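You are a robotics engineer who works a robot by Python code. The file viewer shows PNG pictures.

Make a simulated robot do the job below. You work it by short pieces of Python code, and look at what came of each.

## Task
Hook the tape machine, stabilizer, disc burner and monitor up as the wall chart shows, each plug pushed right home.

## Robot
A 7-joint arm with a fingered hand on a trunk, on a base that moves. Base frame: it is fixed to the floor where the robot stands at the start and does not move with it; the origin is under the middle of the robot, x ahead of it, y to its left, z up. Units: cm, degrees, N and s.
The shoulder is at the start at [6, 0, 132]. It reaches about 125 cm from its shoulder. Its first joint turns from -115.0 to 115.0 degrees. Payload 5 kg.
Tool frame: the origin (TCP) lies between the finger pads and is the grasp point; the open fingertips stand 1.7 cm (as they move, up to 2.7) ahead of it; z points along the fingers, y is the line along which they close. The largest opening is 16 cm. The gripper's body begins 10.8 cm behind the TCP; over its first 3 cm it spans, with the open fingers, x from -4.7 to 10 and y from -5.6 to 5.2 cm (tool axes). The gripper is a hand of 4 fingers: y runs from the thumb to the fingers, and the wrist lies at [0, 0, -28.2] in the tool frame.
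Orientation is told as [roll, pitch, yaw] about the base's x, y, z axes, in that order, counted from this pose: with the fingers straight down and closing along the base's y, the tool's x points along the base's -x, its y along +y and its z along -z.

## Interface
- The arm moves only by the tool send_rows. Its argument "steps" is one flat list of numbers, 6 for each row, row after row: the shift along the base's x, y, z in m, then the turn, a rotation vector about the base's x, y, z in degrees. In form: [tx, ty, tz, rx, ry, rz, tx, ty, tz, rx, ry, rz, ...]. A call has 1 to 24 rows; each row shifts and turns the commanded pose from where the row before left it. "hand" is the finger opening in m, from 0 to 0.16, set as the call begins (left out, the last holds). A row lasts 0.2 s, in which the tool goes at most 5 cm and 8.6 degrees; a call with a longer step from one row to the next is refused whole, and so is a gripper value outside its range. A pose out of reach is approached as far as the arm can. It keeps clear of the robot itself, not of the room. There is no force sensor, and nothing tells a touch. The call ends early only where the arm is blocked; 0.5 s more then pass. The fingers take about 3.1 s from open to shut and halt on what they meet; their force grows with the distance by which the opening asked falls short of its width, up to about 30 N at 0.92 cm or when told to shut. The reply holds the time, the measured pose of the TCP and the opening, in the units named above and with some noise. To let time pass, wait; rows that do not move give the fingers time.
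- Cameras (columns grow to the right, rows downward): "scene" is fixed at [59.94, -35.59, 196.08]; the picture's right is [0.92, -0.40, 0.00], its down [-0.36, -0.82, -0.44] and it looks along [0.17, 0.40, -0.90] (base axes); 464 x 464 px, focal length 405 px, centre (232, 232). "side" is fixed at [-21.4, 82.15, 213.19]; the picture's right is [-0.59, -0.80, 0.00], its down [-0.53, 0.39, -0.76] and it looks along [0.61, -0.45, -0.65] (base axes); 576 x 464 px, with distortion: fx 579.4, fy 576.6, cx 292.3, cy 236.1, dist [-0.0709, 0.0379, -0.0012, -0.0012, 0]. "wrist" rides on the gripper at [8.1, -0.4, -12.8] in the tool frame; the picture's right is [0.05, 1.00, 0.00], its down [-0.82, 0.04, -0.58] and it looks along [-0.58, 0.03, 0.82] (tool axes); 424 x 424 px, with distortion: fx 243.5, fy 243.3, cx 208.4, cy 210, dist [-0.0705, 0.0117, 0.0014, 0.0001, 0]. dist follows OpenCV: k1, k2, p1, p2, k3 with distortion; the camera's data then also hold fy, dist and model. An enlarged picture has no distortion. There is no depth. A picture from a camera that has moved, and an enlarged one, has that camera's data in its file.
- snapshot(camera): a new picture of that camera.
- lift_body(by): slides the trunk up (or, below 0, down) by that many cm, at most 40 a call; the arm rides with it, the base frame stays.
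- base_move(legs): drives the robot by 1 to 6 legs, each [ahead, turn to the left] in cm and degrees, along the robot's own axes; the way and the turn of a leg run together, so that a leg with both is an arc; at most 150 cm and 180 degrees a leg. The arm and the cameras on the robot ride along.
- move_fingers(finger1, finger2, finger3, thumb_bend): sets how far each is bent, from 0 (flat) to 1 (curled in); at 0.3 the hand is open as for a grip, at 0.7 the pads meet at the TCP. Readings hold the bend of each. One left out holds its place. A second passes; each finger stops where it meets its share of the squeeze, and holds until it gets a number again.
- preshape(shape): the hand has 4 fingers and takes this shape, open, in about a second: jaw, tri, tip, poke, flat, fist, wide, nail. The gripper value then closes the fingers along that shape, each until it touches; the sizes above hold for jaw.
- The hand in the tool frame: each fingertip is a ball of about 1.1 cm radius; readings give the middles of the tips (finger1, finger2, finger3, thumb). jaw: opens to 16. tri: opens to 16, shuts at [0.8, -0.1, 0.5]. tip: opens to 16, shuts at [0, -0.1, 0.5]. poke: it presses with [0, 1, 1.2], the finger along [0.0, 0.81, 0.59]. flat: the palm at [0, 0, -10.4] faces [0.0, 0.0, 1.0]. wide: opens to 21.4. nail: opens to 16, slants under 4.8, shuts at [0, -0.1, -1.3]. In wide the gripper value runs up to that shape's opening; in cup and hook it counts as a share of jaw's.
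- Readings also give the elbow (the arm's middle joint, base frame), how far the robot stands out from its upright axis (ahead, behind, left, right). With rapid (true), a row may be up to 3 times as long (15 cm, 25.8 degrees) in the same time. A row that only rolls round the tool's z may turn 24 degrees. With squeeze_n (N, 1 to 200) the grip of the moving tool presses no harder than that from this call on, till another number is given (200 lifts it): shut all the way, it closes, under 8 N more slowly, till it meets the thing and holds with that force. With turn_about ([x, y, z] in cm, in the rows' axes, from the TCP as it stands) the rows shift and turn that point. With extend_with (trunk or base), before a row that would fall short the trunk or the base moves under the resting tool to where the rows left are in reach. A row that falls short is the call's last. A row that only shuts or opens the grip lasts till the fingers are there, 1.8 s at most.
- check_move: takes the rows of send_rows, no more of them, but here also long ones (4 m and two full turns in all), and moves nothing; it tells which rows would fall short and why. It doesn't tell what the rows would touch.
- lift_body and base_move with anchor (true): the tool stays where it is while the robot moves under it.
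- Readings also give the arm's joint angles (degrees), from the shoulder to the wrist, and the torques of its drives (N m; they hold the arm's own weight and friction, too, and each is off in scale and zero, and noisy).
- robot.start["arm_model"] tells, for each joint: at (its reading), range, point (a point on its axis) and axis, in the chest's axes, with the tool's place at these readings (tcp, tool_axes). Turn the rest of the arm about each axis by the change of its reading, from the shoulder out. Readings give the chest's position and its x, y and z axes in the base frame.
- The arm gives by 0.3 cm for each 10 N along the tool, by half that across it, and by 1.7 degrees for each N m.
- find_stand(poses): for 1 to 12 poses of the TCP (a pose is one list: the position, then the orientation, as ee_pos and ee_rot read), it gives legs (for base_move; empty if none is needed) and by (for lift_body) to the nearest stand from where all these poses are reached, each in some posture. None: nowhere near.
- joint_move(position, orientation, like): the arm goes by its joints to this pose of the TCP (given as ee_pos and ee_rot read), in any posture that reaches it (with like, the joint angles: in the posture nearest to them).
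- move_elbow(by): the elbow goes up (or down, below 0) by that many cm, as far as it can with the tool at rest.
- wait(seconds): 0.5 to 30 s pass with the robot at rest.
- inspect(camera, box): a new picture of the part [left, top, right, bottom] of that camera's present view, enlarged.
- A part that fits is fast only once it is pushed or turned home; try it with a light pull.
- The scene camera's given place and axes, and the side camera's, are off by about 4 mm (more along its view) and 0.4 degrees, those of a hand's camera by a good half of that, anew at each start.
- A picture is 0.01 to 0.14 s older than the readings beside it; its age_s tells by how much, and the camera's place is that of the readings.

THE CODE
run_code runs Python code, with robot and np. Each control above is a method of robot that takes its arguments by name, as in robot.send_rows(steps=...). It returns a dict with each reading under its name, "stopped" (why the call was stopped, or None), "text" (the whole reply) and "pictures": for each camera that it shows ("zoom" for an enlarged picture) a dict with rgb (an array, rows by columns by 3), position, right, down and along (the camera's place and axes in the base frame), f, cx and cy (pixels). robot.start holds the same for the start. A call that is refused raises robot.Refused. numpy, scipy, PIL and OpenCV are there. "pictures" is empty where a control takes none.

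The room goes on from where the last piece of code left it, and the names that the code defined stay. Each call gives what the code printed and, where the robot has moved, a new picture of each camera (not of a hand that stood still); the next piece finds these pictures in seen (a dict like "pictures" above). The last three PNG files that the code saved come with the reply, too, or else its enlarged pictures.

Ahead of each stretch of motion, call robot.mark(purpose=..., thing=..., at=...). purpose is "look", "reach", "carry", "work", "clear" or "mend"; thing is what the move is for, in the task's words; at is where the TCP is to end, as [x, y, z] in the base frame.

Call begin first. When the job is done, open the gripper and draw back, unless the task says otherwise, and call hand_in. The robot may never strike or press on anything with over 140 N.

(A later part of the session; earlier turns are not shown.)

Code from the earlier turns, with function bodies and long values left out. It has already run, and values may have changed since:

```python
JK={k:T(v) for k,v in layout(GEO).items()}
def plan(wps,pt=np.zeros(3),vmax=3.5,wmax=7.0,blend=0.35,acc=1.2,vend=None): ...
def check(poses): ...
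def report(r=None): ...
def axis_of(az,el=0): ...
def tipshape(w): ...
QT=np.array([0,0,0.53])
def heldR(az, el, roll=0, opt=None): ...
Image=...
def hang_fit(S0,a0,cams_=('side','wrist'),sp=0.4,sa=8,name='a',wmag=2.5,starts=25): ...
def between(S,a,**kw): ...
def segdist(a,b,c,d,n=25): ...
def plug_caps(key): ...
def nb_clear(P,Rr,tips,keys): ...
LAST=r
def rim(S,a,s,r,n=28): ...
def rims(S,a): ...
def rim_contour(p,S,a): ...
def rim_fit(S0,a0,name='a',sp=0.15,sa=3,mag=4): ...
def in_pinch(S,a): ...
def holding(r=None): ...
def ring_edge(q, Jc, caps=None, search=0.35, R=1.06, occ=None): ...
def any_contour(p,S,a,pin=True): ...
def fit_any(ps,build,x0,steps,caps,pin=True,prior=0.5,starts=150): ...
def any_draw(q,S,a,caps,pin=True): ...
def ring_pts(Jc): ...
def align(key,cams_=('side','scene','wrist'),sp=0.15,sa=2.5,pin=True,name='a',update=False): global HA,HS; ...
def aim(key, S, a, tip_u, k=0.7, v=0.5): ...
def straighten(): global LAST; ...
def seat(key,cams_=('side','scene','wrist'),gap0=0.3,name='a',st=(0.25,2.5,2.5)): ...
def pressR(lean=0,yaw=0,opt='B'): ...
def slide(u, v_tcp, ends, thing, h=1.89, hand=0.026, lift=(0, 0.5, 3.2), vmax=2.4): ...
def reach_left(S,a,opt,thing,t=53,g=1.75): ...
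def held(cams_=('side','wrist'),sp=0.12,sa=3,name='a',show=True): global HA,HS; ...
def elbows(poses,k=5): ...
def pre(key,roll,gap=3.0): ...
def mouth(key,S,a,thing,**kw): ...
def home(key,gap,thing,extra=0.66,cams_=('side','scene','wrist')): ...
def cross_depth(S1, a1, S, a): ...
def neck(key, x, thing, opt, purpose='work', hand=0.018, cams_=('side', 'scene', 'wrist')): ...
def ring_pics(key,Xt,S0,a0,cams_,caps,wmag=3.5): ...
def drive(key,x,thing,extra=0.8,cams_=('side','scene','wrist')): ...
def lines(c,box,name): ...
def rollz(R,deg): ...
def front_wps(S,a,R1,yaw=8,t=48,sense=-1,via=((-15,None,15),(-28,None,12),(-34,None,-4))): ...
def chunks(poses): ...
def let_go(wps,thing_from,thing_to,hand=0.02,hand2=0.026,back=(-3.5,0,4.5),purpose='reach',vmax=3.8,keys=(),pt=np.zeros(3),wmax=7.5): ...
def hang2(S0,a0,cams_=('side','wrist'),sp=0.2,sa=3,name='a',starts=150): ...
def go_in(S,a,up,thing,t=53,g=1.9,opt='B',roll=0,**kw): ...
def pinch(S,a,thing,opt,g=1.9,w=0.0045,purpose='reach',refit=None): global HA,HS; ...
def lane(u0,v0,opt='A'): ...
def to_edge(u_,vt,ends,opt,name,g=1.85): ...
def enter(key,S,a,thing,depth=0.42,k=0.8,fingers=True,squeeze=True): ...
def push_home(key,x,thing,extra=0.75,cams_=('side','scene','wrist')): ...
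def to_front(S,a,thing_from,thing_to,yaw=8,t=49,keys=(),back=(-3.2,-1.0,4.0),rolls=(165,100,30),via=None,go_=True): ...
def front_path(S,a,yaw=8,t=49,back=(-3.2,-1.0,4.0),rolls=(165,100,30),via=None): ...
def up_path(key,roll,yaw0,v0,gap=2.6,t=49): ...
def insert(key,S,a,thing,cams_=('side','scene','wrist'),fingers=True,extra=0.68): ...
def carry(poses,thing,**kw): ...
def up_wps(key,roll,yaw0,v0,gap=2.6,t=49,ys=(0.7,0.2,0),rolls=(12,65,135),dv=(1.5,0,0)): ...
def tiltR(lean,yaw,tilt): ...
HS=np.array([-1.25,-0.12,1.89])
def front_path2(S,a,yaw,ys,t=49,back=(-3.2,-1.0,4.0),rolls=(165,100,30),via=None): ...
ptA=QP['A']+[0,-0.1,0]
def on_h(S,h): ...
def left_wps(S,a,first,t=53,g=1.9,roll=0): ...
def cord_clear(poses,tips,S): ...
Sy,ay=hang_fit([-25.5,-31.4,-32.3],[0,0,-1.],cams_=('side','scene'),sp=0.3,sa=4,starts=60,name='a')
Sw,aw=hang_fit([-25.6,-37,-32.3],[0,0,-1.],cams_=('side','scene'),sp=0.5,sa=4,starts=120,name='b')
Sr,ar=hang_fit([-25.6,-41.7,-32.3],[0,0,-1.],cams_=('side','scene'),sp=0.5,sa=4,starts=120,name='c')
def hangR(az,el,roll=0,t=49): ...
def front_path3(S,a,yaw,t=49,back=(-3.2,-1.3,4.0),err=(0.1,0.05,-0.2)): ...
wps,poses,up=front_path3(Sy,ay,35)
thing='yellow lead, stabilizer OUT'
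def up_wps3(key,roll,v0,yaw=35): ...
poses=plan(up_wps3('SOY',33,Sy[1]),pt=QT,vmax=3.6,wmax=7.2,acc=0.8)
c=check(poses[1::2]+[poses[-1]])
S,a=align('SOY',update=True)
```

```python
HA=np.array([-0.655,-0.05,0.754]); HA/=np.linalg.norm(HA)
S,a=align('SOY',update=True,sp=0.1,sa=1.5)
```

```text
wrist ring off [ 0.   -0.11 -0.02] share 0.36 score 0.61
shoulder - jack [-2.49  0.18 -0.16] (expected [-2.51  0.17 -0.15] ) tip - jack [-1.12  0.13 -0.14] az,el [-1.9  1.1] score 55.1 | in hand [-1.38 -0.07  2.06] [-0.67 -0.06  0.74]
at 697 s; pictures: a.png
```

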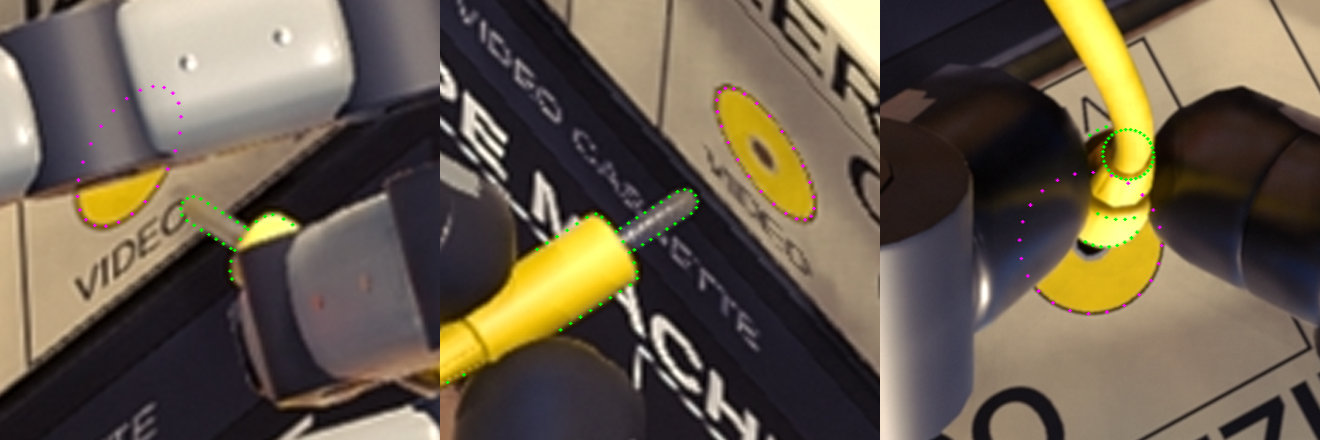

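```python
x=insert('SOY',S,a,thing,cams_=('scene','wrist'),extra=0.75)
```

```text
rows 2 least clearance (2.57, 'd3-stab') (15.01, 'm3')
wrist ring off [ 0.   -0.12 -0.02] share 0.28 score 0.63
shoulder - jack [-1.7  -0.11 -0.04] (expected [-1.72 -0.13 -0.05] ) tip - jack [-0.32 -0.15 -0.04] az,el [-1.3  0.3] score 39.5 | in hand [-1.39 -0.05  2.08] [-0.67 -0.06  0.74]
g 2.09  across 0.01  along the pinch 0.07  tilt 47.7
rows 3 least clearance (1.83, 'd3-stab') (15.14, 'm3')
lag 0.06 tq [0.61, -40.6, 13.81, -5.07, -0.19, 2.04, 0.06]
rows 2 least clearance (1.83, 'd3-stab') (15.14, 'm3')
squeezed: tips 2.59 apart
bend [0.0, 0.7, 0.04, 0.68] tips apart 2.59 [[2.98, 12.47, -1.52], [-0.05, 1.16, 0.54], [-3.04, 12.06, -1.26], [0.04, -1.43, 0.27]]
wrist ring off [ 0.   -0.1   0.02] share 0.22 score 0.62
SOY gap 1.05 az -0.8 el -0.1 score 25.3 | in hand [-1.34 -0.09  2.05] [-0.67 -0.06  0.74]
g 2.02  across 0.01  along the pinch 0.02  tilt 48.2
rows 6 least clearance (0.04, 'd3-stab') (15.23, 'm3')
t 701.6 TCP [-2.21 -9.37 17.18] err [-0.6  -0.03 -0.4 ] rot err [-0.17  0.52 -0.36] bend [0.0, 0.7, 0.0, 0.68] tips [[2.98, 12.47, -1.52], [-0.01, 1.2, 0.49], [-3.02, 12.44, -1.52], [-0.01, -1.45, 0.31]] 
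 q [36.7, 69.3, 43.7, 105.3, 144.4, 17.3, 96.3] tq [-1.28, -43.7, 19.85, -13.55, -0.29, 5.2, 0.12] elbow [-50. -36.  67.] chest [-0.05, 0.04, 132.08]
wrist ring off [ 0.   -0.13  0.  ] share 0.19 score 0.50
SOY gap -0.01 az -1.0 el -0.8 score 23.0 | in hand [-1.25 -0.05  1.91] [-0.66 -0.06  0.75]
g 1.86  across -0.02  along the pinch 0.06  tilt 48.3
rows 3 least clearance (0.28, 'd3-stab') (15.21, 'm3')
t 702.5 TCP [-2.36 -9.28 17.17] err [ 0.05  0.06 -0.31] rot err [-0.23  0.09 -0.43] bend [0.0, 0.7, 0.0, 0.68] tips [[2.98, 12.47, -1.52], [-0.01, 1.2, 0.49], [-3.02, 12.44, -1.52], [-0.01, -1.45, 0.31]] 
 q [36.7, 69.2, 43.6, 105.7, 144.5, 18.1, 96.2] tq [0.4, -39.16, 14.47, -3.48, -0.46, 1.51, 0.02] elbow [-50. -37.  67.] chest [-0.0, 0.03, 132.07]
wrist ring off [ 0. -0.  0.] share 0.21 score 0.55
SOY gap -0.01 az -1.4 el -0.2 score 24.1 | in hand [-1.39 -0.18  1.96] [-0.67 -0.07  0.74]
at 703 s; pictures: scene, wrist, side, c.png, b.png, a.png
```

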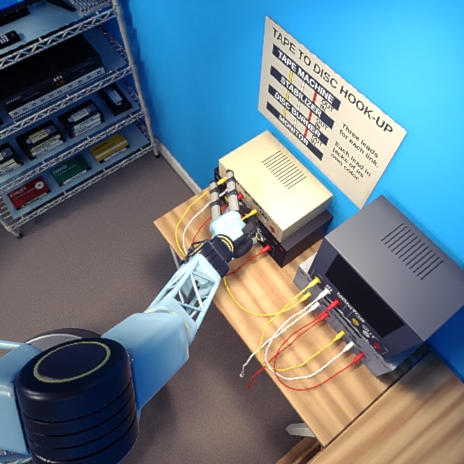

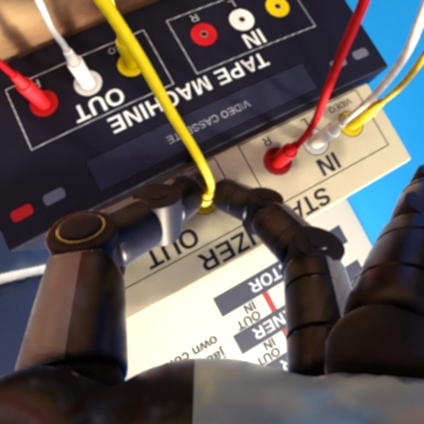

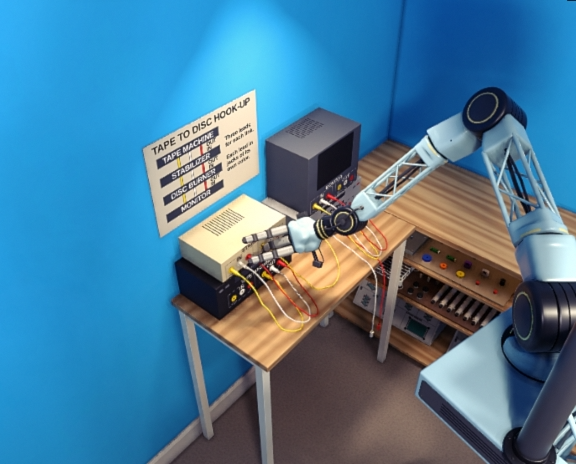

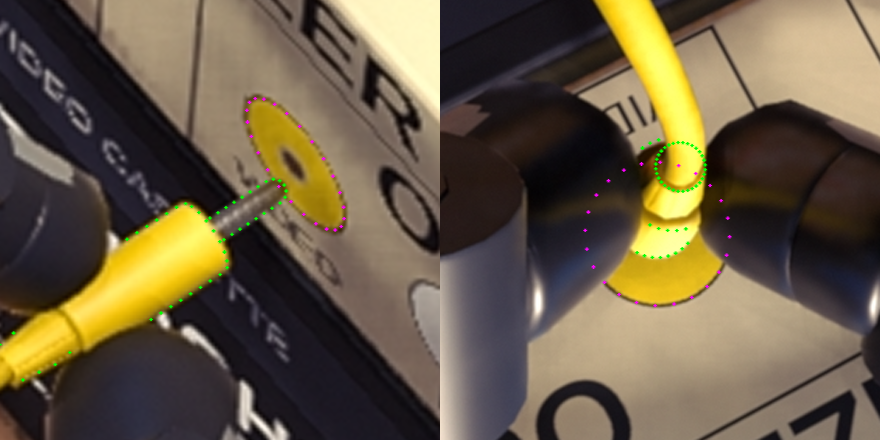

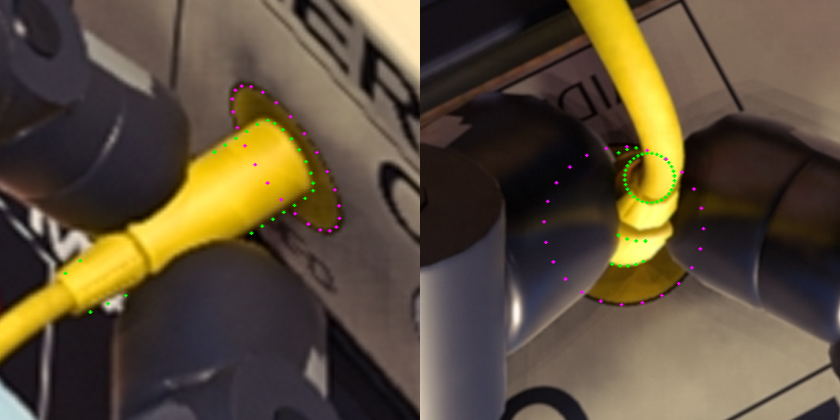

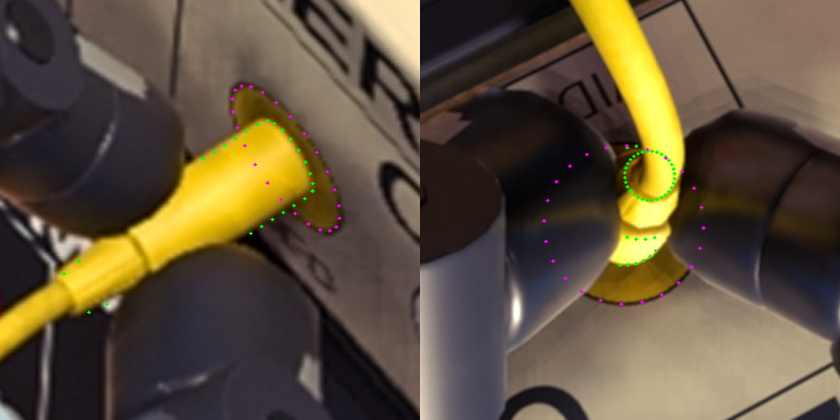

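```python
Sw,aw=hang_fit(Sw,aw,cams_=('side','scene'),sp=0.3,sa=3,starts=60,name='b')
wps,poses,up=front_path3(Sw,aw,35,err=(0.02,0.12,-0.14))
c=check(poses[1::2]+[poses[-1]]); print(c,len(poses)); elbows(poses,6)
tp=tipshape(2.6); cc=cord_clear(poses,tp,Sr); print(cc)
if c.startswith('every') and cc[0]>0.5:
    r=let_go(wps,'yellow lead, stabilizer OUT','free plug of the white lead from the burner',back=(-3.2,-1.3,4.0),keys=('SIR','SOY'),pt=ptA)
    S,a=rim_fit(Sw,aw,sp=0.25,sa=3); S=cross_depth(Sw,aw,S,a); in_pinch(S,a)
```

```text
plug: shoulder [-25.43 -37.41 -32.51] az,el [  1.8 -89. ] score 66.1
every row is in reach
fingertips at the last pose, as now bent (base frame): [[66.7, -33.5, 52.8], [69.9, -22.5, 49.4], [62.5, -31.8, 48.8], [70.7, -20.1, 49.6]] 33
[ 38.  69.  44. 107. 144.  18.  96.] 0.0 elbow [-51. -37.  67.]
[ 48.  55.  50. 117. 137.  -9.  89.] 0.0 elbow [-60. -37.  78.]
[ 47.  55.  48. 116. 123. -32.  64.] 0.0 elbow [-59. -37.  78.]
[ 35.  59.  32. 121.  81. -34.  66.] 0.0 elbow [-52. -34.  74.]
[ 34.  79.  21. 118.  26. -52.  69.] 0.0 elbow [-48. -37.  57.]
[ 33. 102.  14.  87.   1. -49.  69.] 0.0 elbow [-49. -36.  37.]
[ 32. 104.  15.  82.   1. -47.  69.] 0.0 elbow [-49. -35.  36.]
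(np.float64(1.12), 'd1', 32)
rows 33 units (2.17, 'd3-stab') table (6.65, 'm3') plugs (np.float64(0.37), 'd3-SOY')
opened to 2.05 [0.02, 0.65, 0.01, 0.65]
t 711.6 TCP [-25.83 -37.5  -30.01] err [-0.03 -0.05  0.06] rot err [ 0.12 -0.24  0.43] bend [0.01, 0.64, 0.02, 0.63] tips [[2.98, 12.47, -1.52], [-0.02, 2.36, 0.56], [-3.02, 12.44, -1.52], [-0.08, -2.57, 0.43]] 
 q [32.1, 103.7, 13.9, 82.4, 0.1, -46.4, 70.6] tq [1.0, -40.16, 4.76, -0.82, -0.37, -1.54, -0.11] elbow [-49. -35.  36.] chest [-0.04, 0.03, 132.02]
rims: shoulder [-25.46 -37.43 -32.51] az,el [-10.3 -88.5] score 25.5
crossed [-25.46 -37.43 -32.51] [0.02, 0.02]
g 2.04  across -0.14  along the pinch -0.20  tilt 49.6
at 712 s; pictures: scene, wrist, side, b.png, a.png
```

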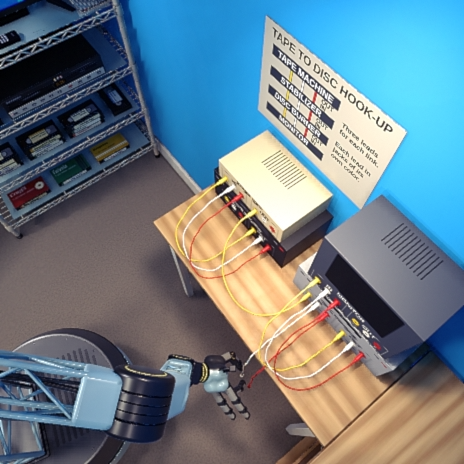

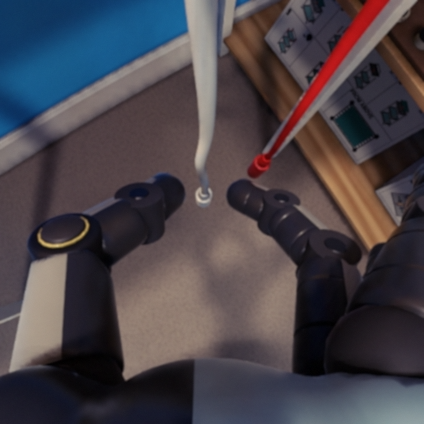

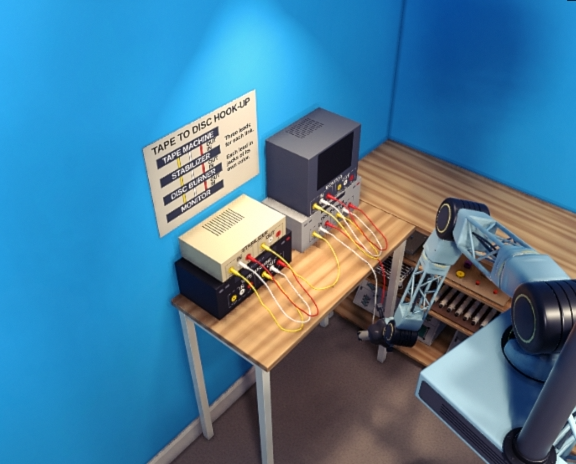

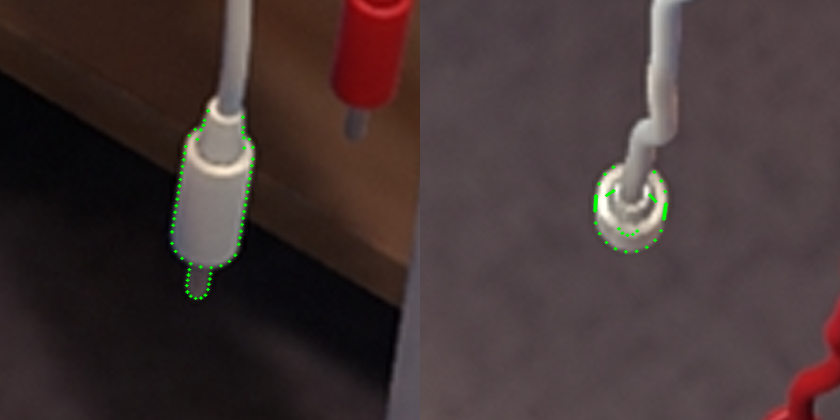

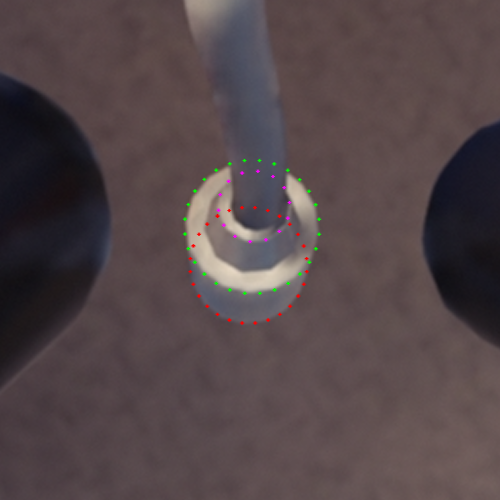

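```python
thing='white lead, stabilizer OUT'
r=pinch(S,a,thing,'A')
S_,a_=held(cams_=('wrist',),sp=0.08,sa=2,name='b')
p1=robot.inspect(camera='scene',box=[235,270,365,400])['pictures']['zoom']
p2=robot.inspect(camera='side',box=[300,190,400,290])['pictures']['zoom']
Image.fromarray(np.hstack([np.array(Image.fromarray(p1['rgb']).resize((700,700))),np.array(Image.fromarray(p2['rgb']).resize((875,700)))])).save('a.png')
```

```text
rows 1 least clearance (29.5, 'cam-burner') (8.39, 'cam')
shifted [-0.01  0.13 -0.14]
rims: shoulder [-25.51 -37.49 -32.52] az,el [-14.4 -88.5] score 25.7
g 1.84  across -0.00  along the pinch -0.09  tilt 49.7
rows 4 least clearance (29.5, 'cam-burner') (8.39, 'cam')
closed: tips 2.82 apart, width 1.22 [0.18, 0.7, 0.23, 0.67]
held: shoulder [-1.24 -0.18  1.9 ] axis [-0.64 -0.03  0.77] score 8.3 | world [-25.48 -37.41 -32.5 ] [ 17.  -86.6] g 1.85  across -0.08  along the pinch -0.12  tilt 50.3
at 714 s; pictures: scene, wrist, side, b.png, a.png
```

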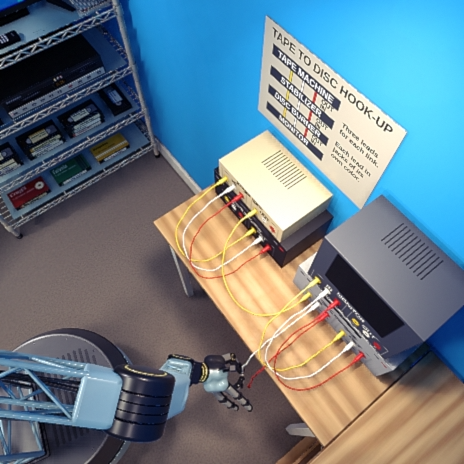

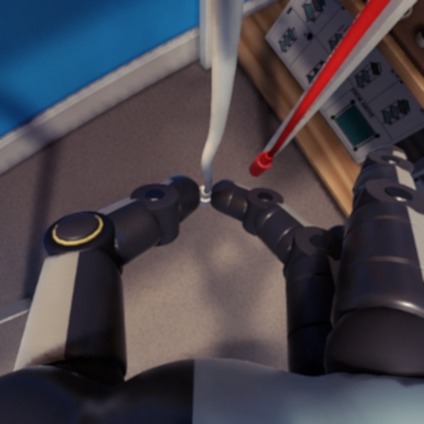

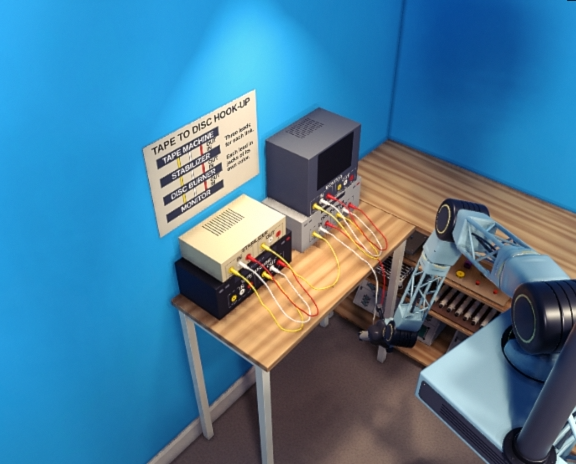

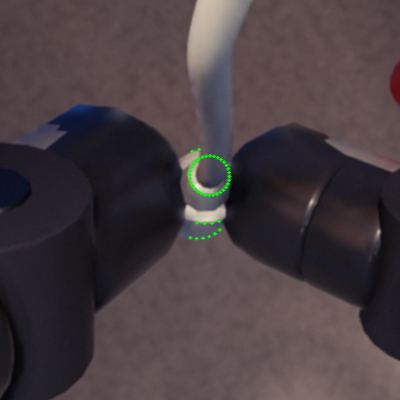

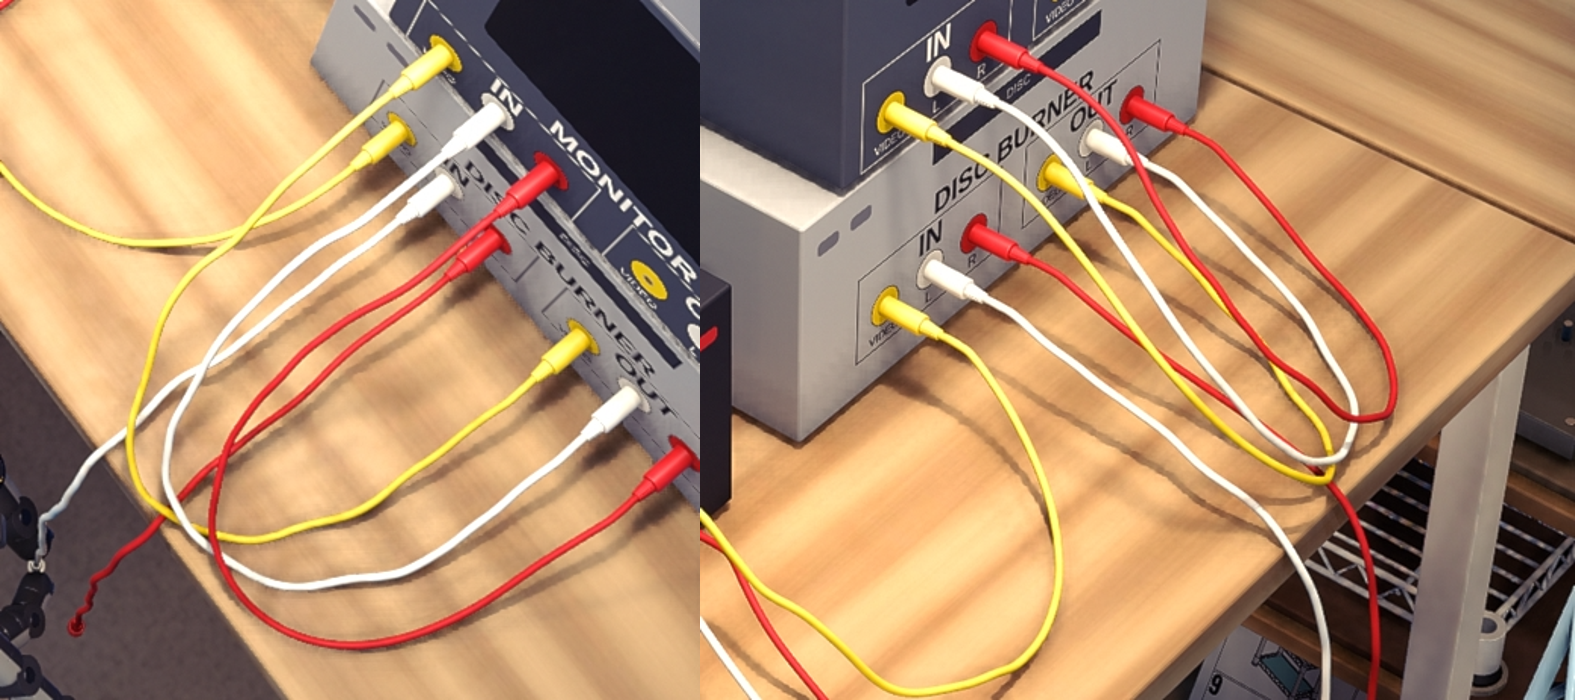

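```python
def up_wps3(key,roll,v0,yaw=35,fs=(0.25,0.58,0.85)):
    Pf,Rf=pre(key,roll,2.6); v1=Pf[1]; f=lambda s:v0+(v1-v0)*s
    return [((-31,f(fs[0]),-23),heldR(180-yaw-10,-83)),((-36,f(fs[1]),-6),heldR(103,-63)),((-30,f(fs[2]),16.5),heldR(48,-32,5)),(Pf+[-7.5,-1.4,3.6],Rf),(Pf,Rf)]
poses=plan(up_wps3('SOW',33,Sw[1]),pt=QT,vmax=3.6,wmax=7.2,acc=0.8)
c=check(poses[1::2]+[poses[-1]]); print(c,len(poses))
print(cord_clear(poses,LAST['fingertips'],Sr))
print('max dist to first plug',max(np.linalg.norm(p-(JK['BIW']+[-4,0,0])) for p,R_ in poses))
print([nb_clear(p,R_,LAST['fingertips'],('SIW','SOY','SIR'))[0] for p,R_ in poses[-6:]])
if c.startswith('every'):
    carry(poses,thing); report()
    S,a=align('SOW',update=True)
```

```text
every row is in reach
fingertips at the last pose, as now bent (base frame): [[80.1, 16.9, 100.2], [84.4, 8.8, 97.5], [84.5, 15.3, 104.0], [85.0, 6.4, 96.2]] 33
(np.float64(2.42), 'd1', 0)
max dist to first plug 41.20013961198616
[(np.float64(6.86), 'd1-SOY'), (np.float64(5.06), 'd1-SOY'), (np.float64(3.35), 'd1-SOY'), (np.float64(2.23), 'd1-SOY'), (np.float64(1.58), 'd1-SOY'), (np.float64(1.3), 'd1-SOY')]
rows 33 least clearance (3.04, 'd2-stab') (6.24, 'p3')
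width 1.15 tips 2.93
width 0.98 tips 2.95
t 721.7 TCP [ -5.03 -12.85  17.1 ] err [-0.17 -0.05 -0.15] rot err [-0.27  0.4   0.01] bend [0.28, 0.7, 0.28, 0.67] tips [[2.94, 9.39, 0.47], [0.03, 1.24, 0.49], [-2.96, 9.29, 0.47], [-0.01, -1.71, 0.32]] 
 q [42.5, 70.4, 45.4, 108.5, 144.8, 18.7, 91.6] tq [0.93, -39.27, 13.67, -3.73, -0.25, 1.71, 0.03] elbow [-54. -40.  66.] chest [-0.04, 0.03, 132.03]
wrist ring off [ 0.   -0.14  0.04] share 0.33 score 0.57
shoulder - jack [-2.61  0.07 -0.04] (expected [-2.77 -0.02 -0.15] ) tip - jack [-1.23  0.07 -0.02] az,el [0.3 0.9] score 41.5 | in hand [-1.38 -0.05  2.  ] [-0.65 -0.02  0.76]
at 722 s; pictures: scene, wrist, side, a.png
```

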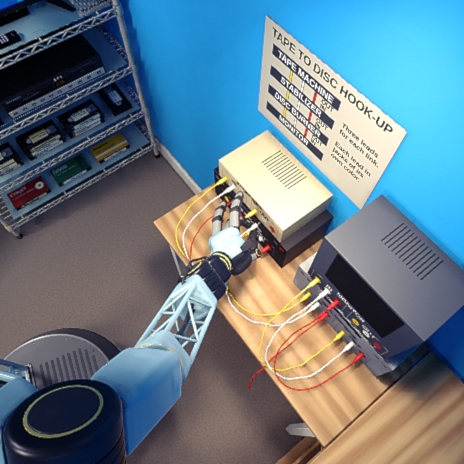

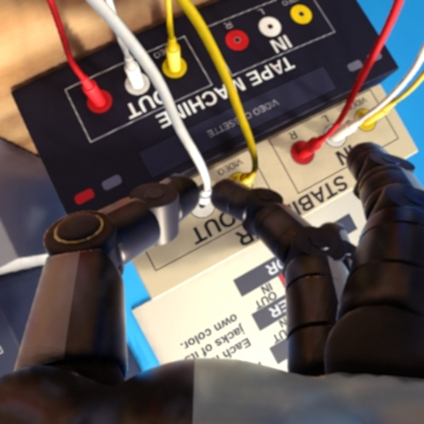

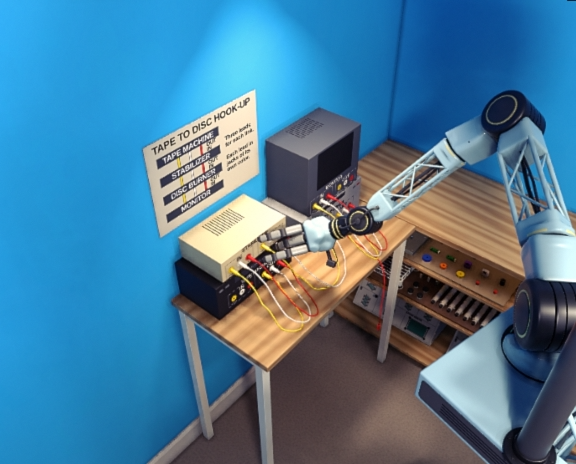

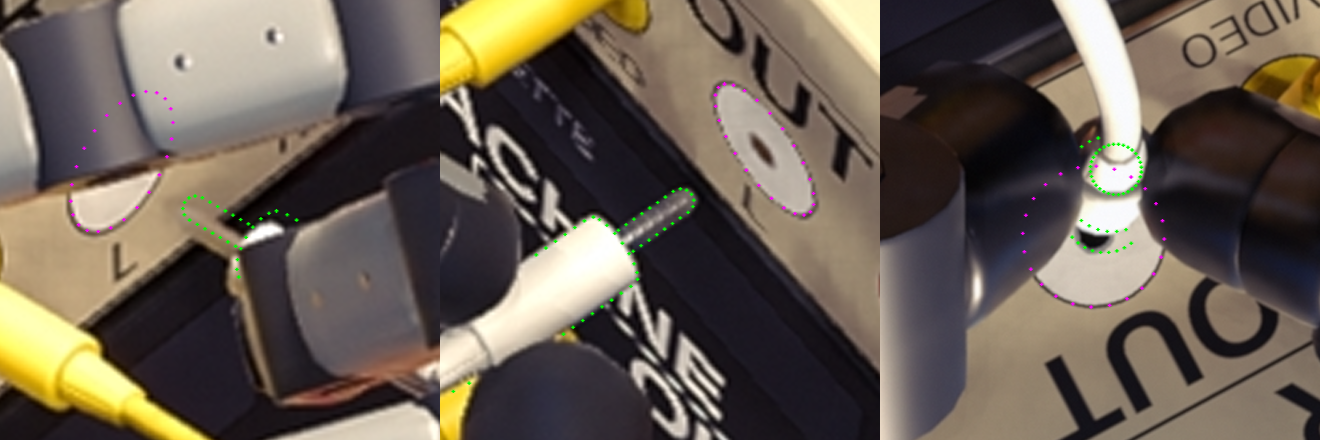

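```python
n_=np.array([0.76,0,0.65])
HS=HS+0.2*n_; HA=np.array([-0.655,-0.05,0.754]); HA/=np.linalg.norm(HA)
S,a=align('SOW',update=True,sp=0.12,sa=2); in_pinch(S,a)
```

```text
wrist ring off [ 0.   -0.15  0.04] share 0.33 score 0.58
shoulder - jack [-2.51  0.17 -0.27] (expected [-2.61  0.17 -0.21] ) tip - jack [-1.13  0.11 -0.23] az,el [-2.5  1.5] score 53.3 | in hand [-1.26 -0.08  2.23] [-0.68 -0.05  0.74]
g 2.11  across 0.23  along the pinch 0.03  tilt 47.4
at 722 s; pictures: a.png
```

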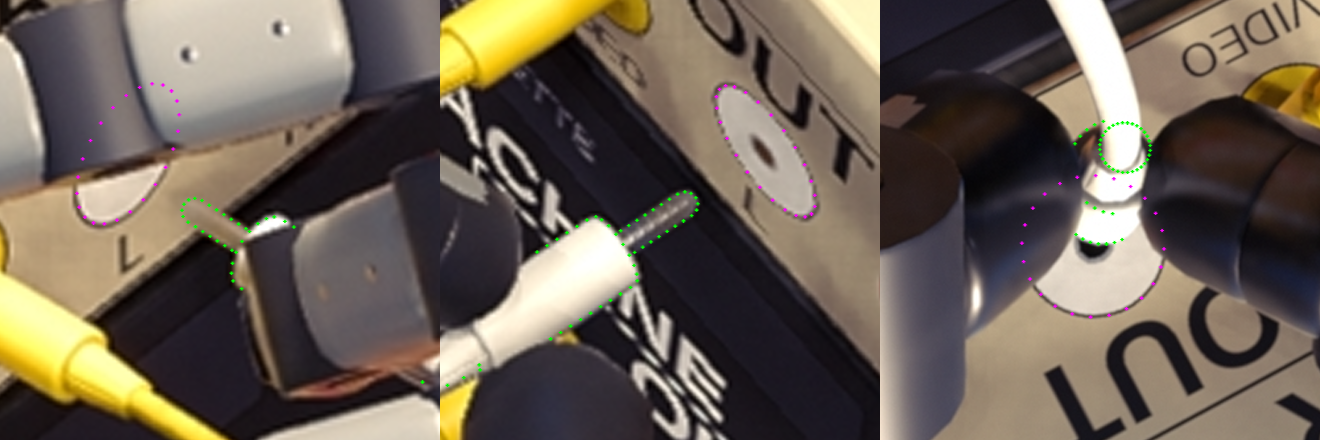

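```python
S,a=mouth('SOW',S,a,thing,name='c',cams_=('side','scene','wrist')); in_pinch(S,a)
```

```text
rows 2 least clearance (2.34, 'd2-stab') (15.01, 'm3')
wrist ring off [0.   0.   0.02] share 0.25 score 0.60
shoulder - jack [-1.61 -0.11 -0.02] (expected [-1.56  0.04 -0.05] ) tip - jack [-0.23 -0.13 -0.  ] az,el [-1.1  0.9] score 44.3 | in hand [-1.29 -0.19  2.13] [-0.68 -0.05  0.73]
g 2.06  across 0.13  along the pinch -0.08  tilt 47.3
at 722 s; pictures: scene, wrist, side, c.png
```

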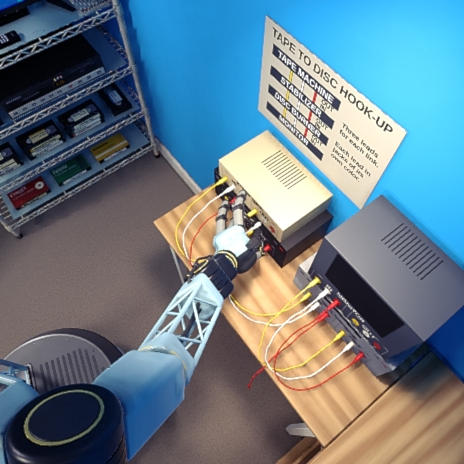

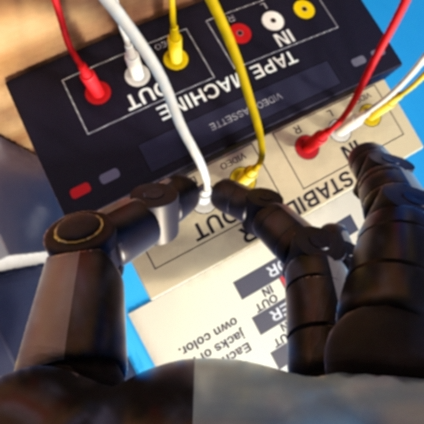

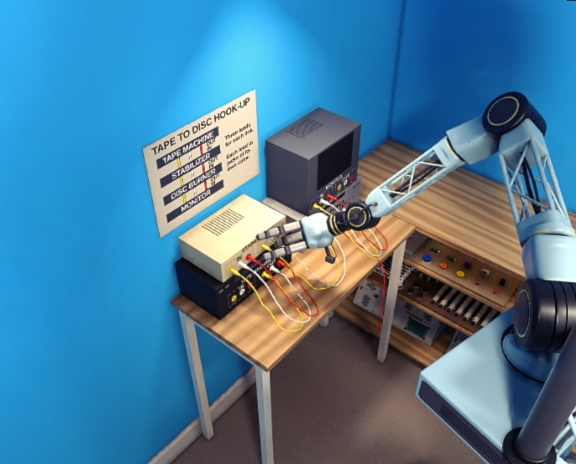

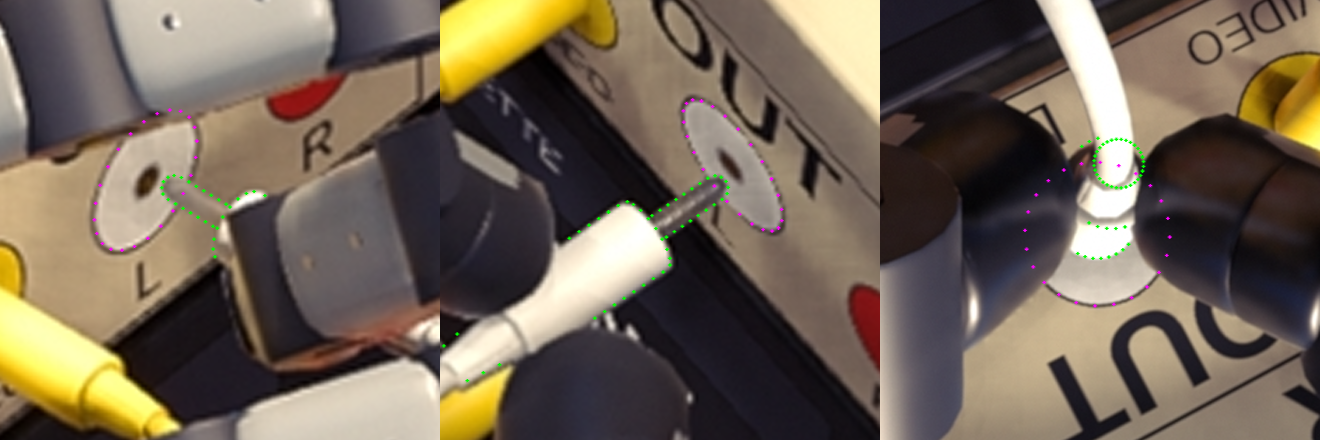

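```python
r=enter('SOW',S,a,thing,k=0.9)
x=seat('SOW',('side','scene','wrist'),gap0=1.05); a=axis_of(x[1],x[2]); g_,o1,o2=in_pinch(JK['SOW']-x[0]*a,a)
if x[0]<1.2 and abs(x[1])<4 and abs(x[2])<4 and abs(o1)<0.22:
    x=push_home('SOW',x,thing,0.75,('scene','wrist'))
else: print('LOOK FIRST')
```

```text
rows 3 least clearance (1.69, 'd3-stab') (15.18, 'm3')
lag 0.21 tq [-0.09, -40.42, 15.81, -4.71, -0.13, 2.19, 0.08]
rows 2 least clearance (1.73, 'd3-stab') (15.21, 'm3')
squeezed: tips 2.88 apart
bend [0.02, 0.7, 0.01, 0.68] tips apart 2.88 [[2.99, 12.39, -1.43], [0.03, 1.24, 0.49], [-2.99, 12.37, -1.38], [0.0, -1.64, 0.28]]
wrist ring off [ 0.   -0.11 -0.02] share 0.25 score 0.56
SOW gap 1.02 az -1.8 el 1.2 score 32.5 | in hand [-1.3  -0.1   2.09] [-0.68 -0.06  0.73]
g 2.03  across 0.12  along the pinch 0.02  tilt 46.8
rows 6 least clearance (-0.05, 'd3-stab') (15.23, 'm3')
t 726.8 TCP [ -2.24 -13.02  17.44] err [-0.7  -0.11 -0.24] rot err [-0.49  0.33 -0.13] bend [0.0, 0.7, 0.04, 0.67] tips [[3.02, 12.73, -1.61], [0.01, 1.12, 0.46], [-2.97, 12.08, -1.11], [-0.06, -1.52, 0.3]] 
 q [41.9, 72.0, 47.7, 103.6, 142.9, 12.7, 92.9] tq [-1.44, -44.77, 21.57, -12.45, -0.27, 5.2, 0.05] elbow [-53. -40.  65.] chest [-0.07, -0.03, 131.93]
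wrist ring off [ 0.    0.16 -0.45] share 0.15 score 0.38
SOW gap -0.01 az -1.4 el -0.7 score 18.3 | in hand [-1.13 -0.19  1.99] [-0.66 -0.07  0.74]
g 1.85  across 0.13  along the pinch -0.06  tilt 48.3
rows 3 least clearance (0.24, 'd3-stab') (15.28, 'm3')
t 727.8 TCP [ -2.38 -12.94  17.42] err [ 0.06 -0.03 -0.16] rot err [-0.54 -0.09 -0.4 ] bend [0.0, 0.7, 0.04, 0.67] tips [[3.02, 12.73, -1.61], [0.01, 1.12, 0.46], [-2.97, 12.08, -1.11], [-0.06, -1.52, 0.3]] 
 q [42.0, 71.9, 47.5, 104.0, 142.9, 13.5, 92.8] tq [0.47, -39.54, 15.03, -3.41, -0.34, 1.64, 0.03] elbow [-53. -40.  65.] chest [0.06, 0.03, 132.04]
wrist ring off [ 0.   -0.04 -0.  ] share 0.17 score 0.52
SOW gap 0.01 az -0.8 el -0.2 score 21.3 | in hand [-1.22 -0.19  2.03] [-0.66 -0.06  0.75]
at 728 s; pictures: scene, wrist, side, b.png, a.png
```

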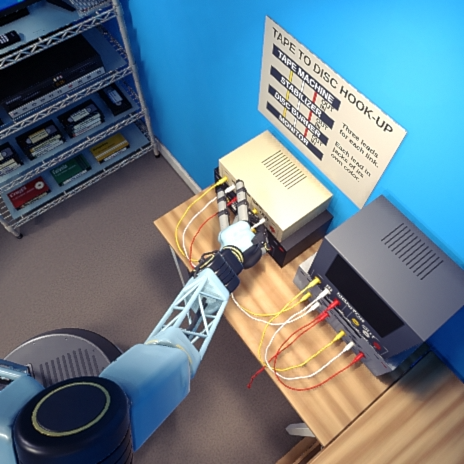

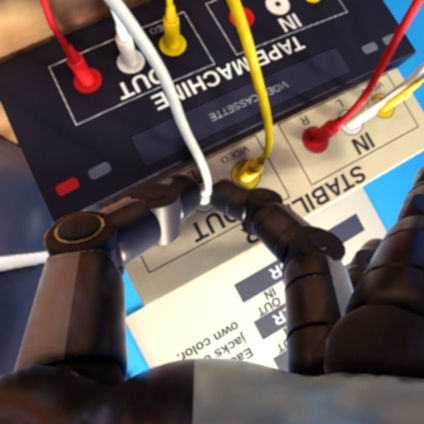

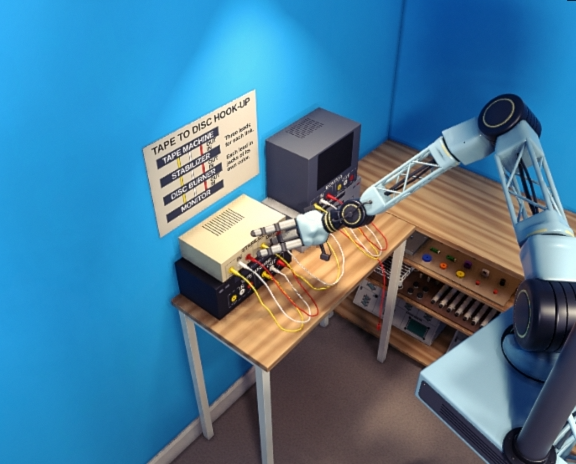

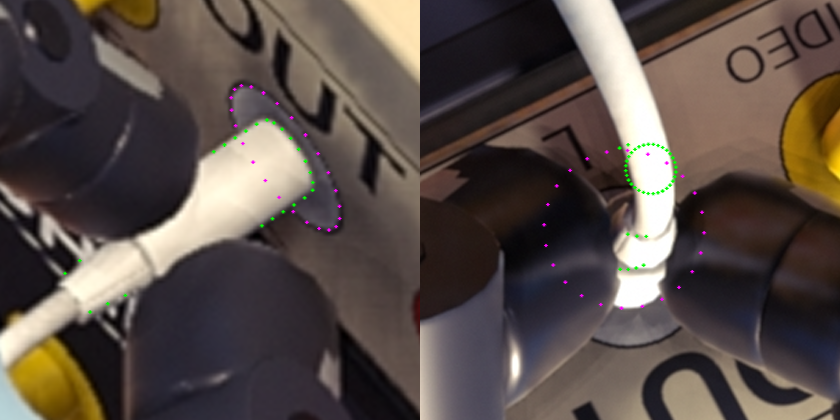

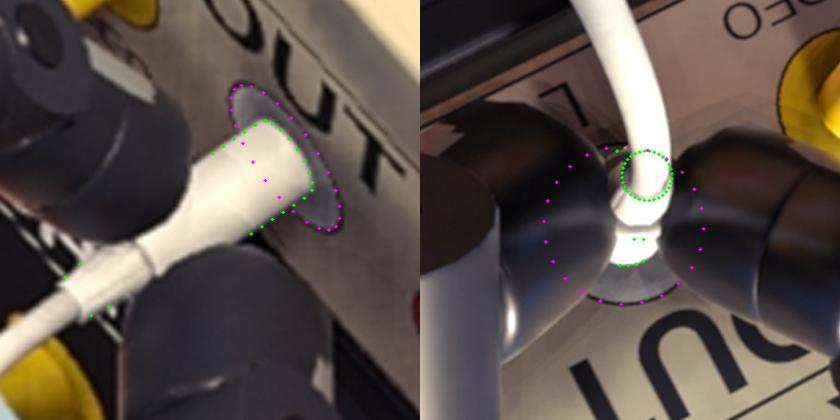

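```python
Sr,ar=hang_fit(Sr,ar,cams_=('side','scene'),sp=0.3,sa=3,starts=80,name='b')
wps,poses,up=front_path3(Sr,ar,33,err=(0.0,0.0,-0.05))
c=check(poses[1::2]+[poses[-1]]); print(c,len(poses)); elbows(poses,6)
if c.startswith('every'):
    r=let_go(wps,'white lead, stabilizer OUT','free plug of the red lead from the burner',back=(-3.2,-1.3,4.0),keys=('SOY','SOW'),pt=ptA)
    S,a=rim_fit(Sr,ar,sp=0.25,sa=3); S=cross_depth(Sr,ar,S,a); in_pinch(S,a)
```

```text
plug: shoulder [-25.61 -41.72 -32.36] az,el [  8.  -87.8] score 43.6
every row is in reach
fingertips at the last pose, as now bent (base frame): [[67.8, -37.9, 52.7], [70.8, -26.6, 49.5], [64.2, -36.0, 48.3], [71.5, -24.1, 49.7]] 34
[ 43.  72.  49. 105. 142.  13.  93.] 0.0 elbow [-54. -40.  65.]
[ 52.  57.  53. 114. 137. -12.  86.] 0.0 elbow [-62. -40.  77.]
[ 52.  58.  50. 114. 124. -34.  61.] 0.0 elbow [-62. -40.  76.]
[ 41.  59.  35. 119.  87. -35.  57.] 0.0 elbow [-55. -36.  75.]
[ 41.  76.  25. 118.  31. -48.  61.] 0.0 elbow [-53. -41.  60.]
[ 43. 101.  19.  89.  -6. -47.  63.] 0.0 elbow [-55. -41.  38.]
[ 41. 106.  19.  79.  -7. -43.  63.] 0.0 elbow [-55. -39.  34.]
rows 34 units (2.15, 'd3-stab') table (6.65, 'm3') plugs (np.float64(0.33), 'd3-SOW')
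opened to 1.92 [0.02, 0.66, 0.05, 0.65]
t 737.1 TCP [-25.98 -41.55 -30.19] err [ 0.03  0.11 -0.18] rot err [-0.   -0.22  0.22] bend [0.01, 0.64, 0.02, 0.63] tips [[3.02, 12.56, -1.5], [-0.04, 2.48, 0.61], [-2.94, 12.29, -1.3], [0.0, -2.68, 0.43]] 
 q [38.9, 104.8, 16.5, 79.3, -7.0, -42.7, 67.6] tq [0.13, -40.31, 5.69, -1.26, -0.41, -1.45, -0.13] elbow [-53. -38.  35.] chest [-0.01, -0.04, 131.99]
rims: shoulder [-25.74 -41.63 -32.39] az,el [ 10.5 -87.8] score 26.3
crossed [-25.77 -41.61 -32.18] [0.05, 0.05]
g 1.61  across -0.11  along the pinch -0.00  tilt 48.9
at 737 s; pictures: scene, wrist, side, b.png, a.png
```

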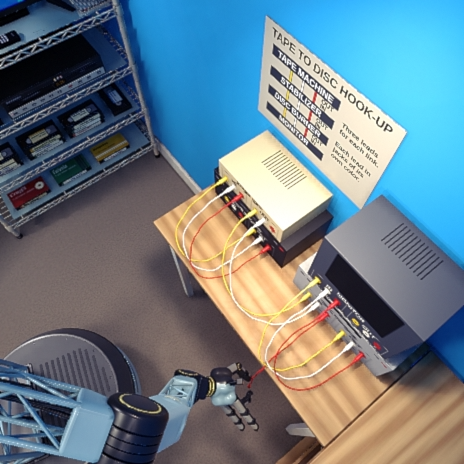

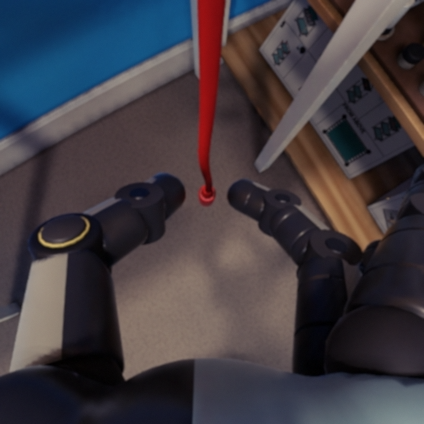

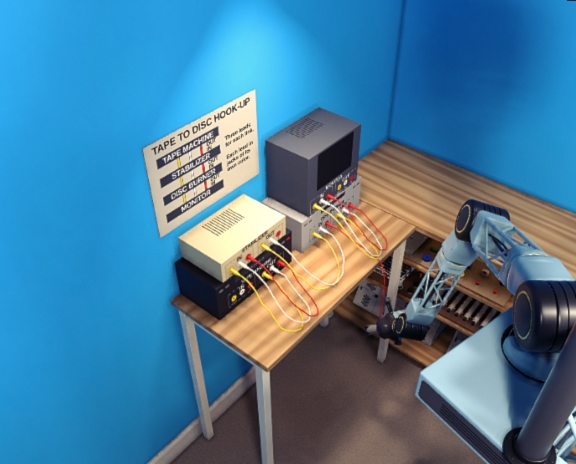

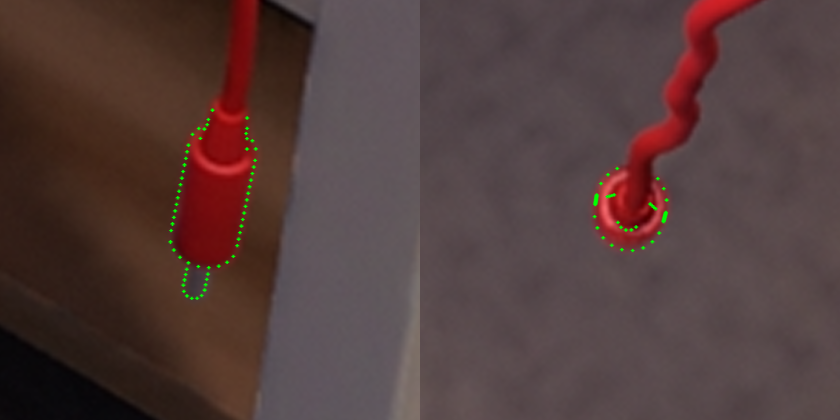

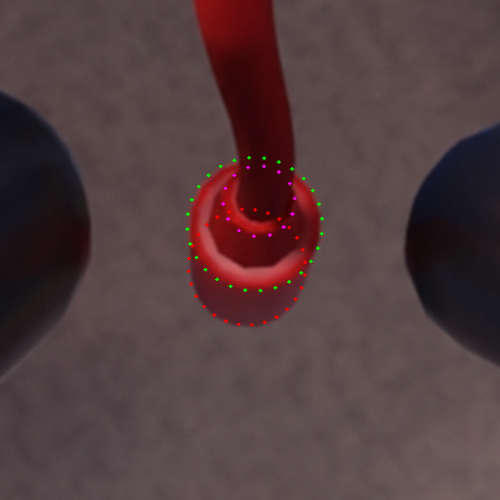

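```python
thing='red lead, stabilizer OUT'
S=S+np.array([0.01,-0.01,-0.1])
r=pinch(S,a,thing,'A')
S_,a_=held(cams_=('wrist',),sp=0.08,sa=2,name='c')
poses=plan(up_wps3('SOR',33,Sr[1],yaw=33,fs=(0.3,0.65,0.88)),pt=QT,vmax=3.3,wmax=6.8,acc=0.7)
c=check(poses[1::2]+[poses[-1]]); print(c,len(poses)); elbows(poses,6)
print('max dist to first plug',max(np.linalg.norm(p-(JK['BIR']+[-4,0,0])) for p,R_ in poses))
print([nb_clear(p,R_,LAST['fingertips'],('SOW','SOY','SIR'))[0] for p,R_ in poses[-6:]])
```

```text
rows 1 least clearance (29.92, 'cam-burner') (8.68, 'cam')
shifted [-0.1  -0.06  0.19]
rims: shoulder [-25.69 -41.66 -32.27] az,el [  9.  -88.1] score 25.7
g 1.89  across -0.08  along the pinch -0.08  tilt 48.7
rows 4 least clearance (29.92, 'cam-burner') (8.68, 'cam')
closed: tips 2.80 apart, width 0.96 [0.25, 0.7, 0.2, 0.68]
held: shoulder [-1.33 -0.16  1.88] axis [-0.66 -0.05  0.75] score 10.5 | world [-25.65 -41.59 -32.28] [ 39.6 -85.6] g 1.90  across -0.10  along the pinch -0.07  tilt 48.6
every row is in reach
fingertips at the last pose, as now bent (base frame): [[80.9, 12.8, 99.8], [85.3, 5.4, 97.5], [85.0, 12.1, 104.2], [85.9, 2.9, 96.2]] 36
[ 39. 104.  16.  81.  -5. -43.  67.] 0.0 elbow [-53. -39.  36.]
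[ 33.  89.  19. 105.  24. -49.  64.] 0.0 elbow [-48. -37.  49.]
[ 36.  70.  31. 118.  69. -37.  63.] 0.0 elbow [-50. -37.  66.]
[ 51.  62.  48. 120. 107. -33.  60.] 0.0 elbow [-61. -41.  73.]
[ 61.  65.  57. 118. 123. -22.  73.] 0.0 elbow [-67. -45.  71.]
[ 57.  68.  51. 116. 136.   8.  89.] 0.0 elbow [-64. -45.  68.]
[ 48.  73.  50. 106. 140.  11.  91.] 0.0 elbow [-57. -43.  64.]
max dist to first plug 41.074011914063874
[(np.float64(6.12), 'd1-SOW'), (np.float64(4.29), 'd1-SOW'), (np.float64(2.91), 'd1-SOW'), (np.float64(1.99), 'd1-SOW'), (np.float64(1.46), 'd1-SOW'), (np.float64(1.23), 'd1-SOW')]
at 740 s; pictures: scene, wrist, side, b.png, c.png
```

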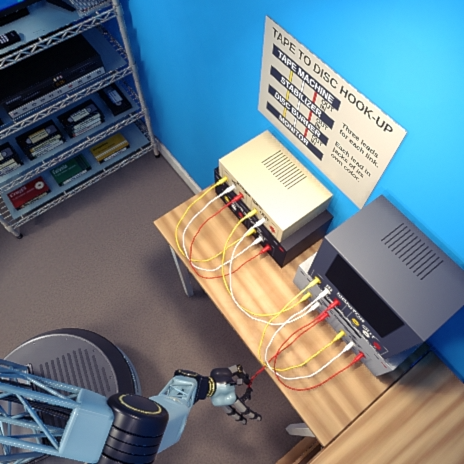

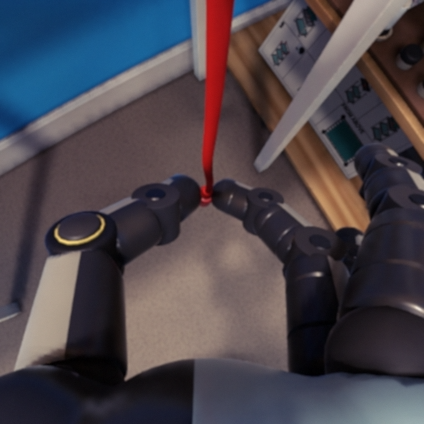

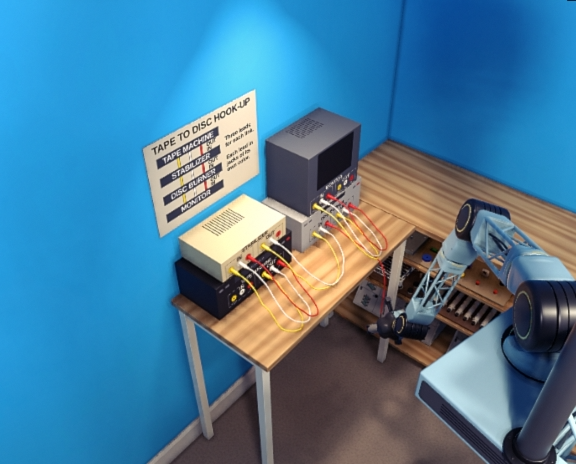

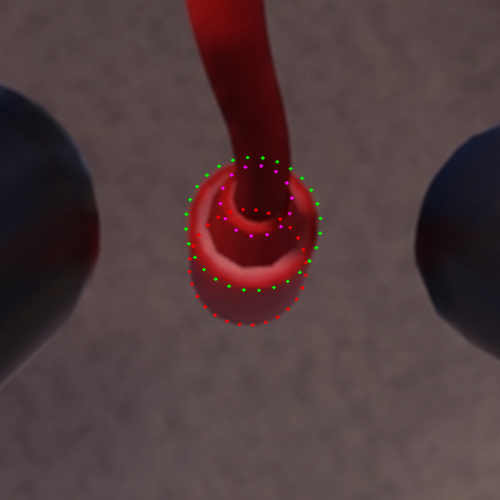

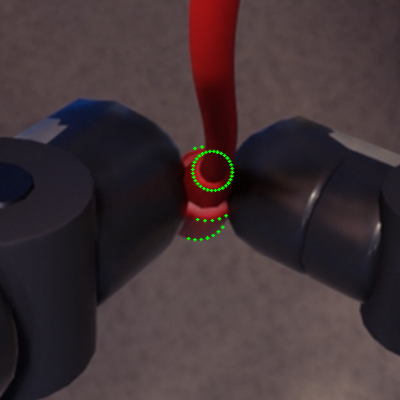

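```python
carry(poses,thing); report()
S,a=align('SOR',update=True); in_pinch(S,a)
```

```text
rows 36 least clearance (3.35, 'd3-stab') (6.4, 'p3')
width 0.86 tips 2.78
width 0.86 tips 2.83
t 748.1 TCP [ -4.88 -16.5   17.09] err [ 0.02 -0.07 -0.13] rot err [-0.14  0.3  -0.04] bend [0.27, 0.69, 0.27, 0.68] tips [[2.95, 9.44, 0.43], [0.01, 1.31, 0.57], [-2.92, 9.46, 0.43], [0.09, -1.52, 0.23]] 
 q [47.6, 73.3, 49.5, 105.5, 140.8, 11.0, 90.2] tq [0.65, -39.83, 15.32, -3.43, -0.18, 1.61, 0.1] elbow [-57. -42.  64.] chest [-0.02, 0.01, 131.98]
wrist ring off [ 0.   -0.12 -0.04] share 0.33 score 0.62
shoulder - jack [-2.39  0.1  -0.12] (expected [-2.69 -0.06 -0.12] ) tip - jack [-1.01  0.07 -0.09] az,el [-1.3  1.5] score 49.3 | in hand [-1.47 -0.04  2.17] [-0.69 -0.05  0.72]
g 2.20  across 0.07  along the pinch 0.07  tilt 46.4
at 748 s; pictures: scene, wrist, side, a.png
```

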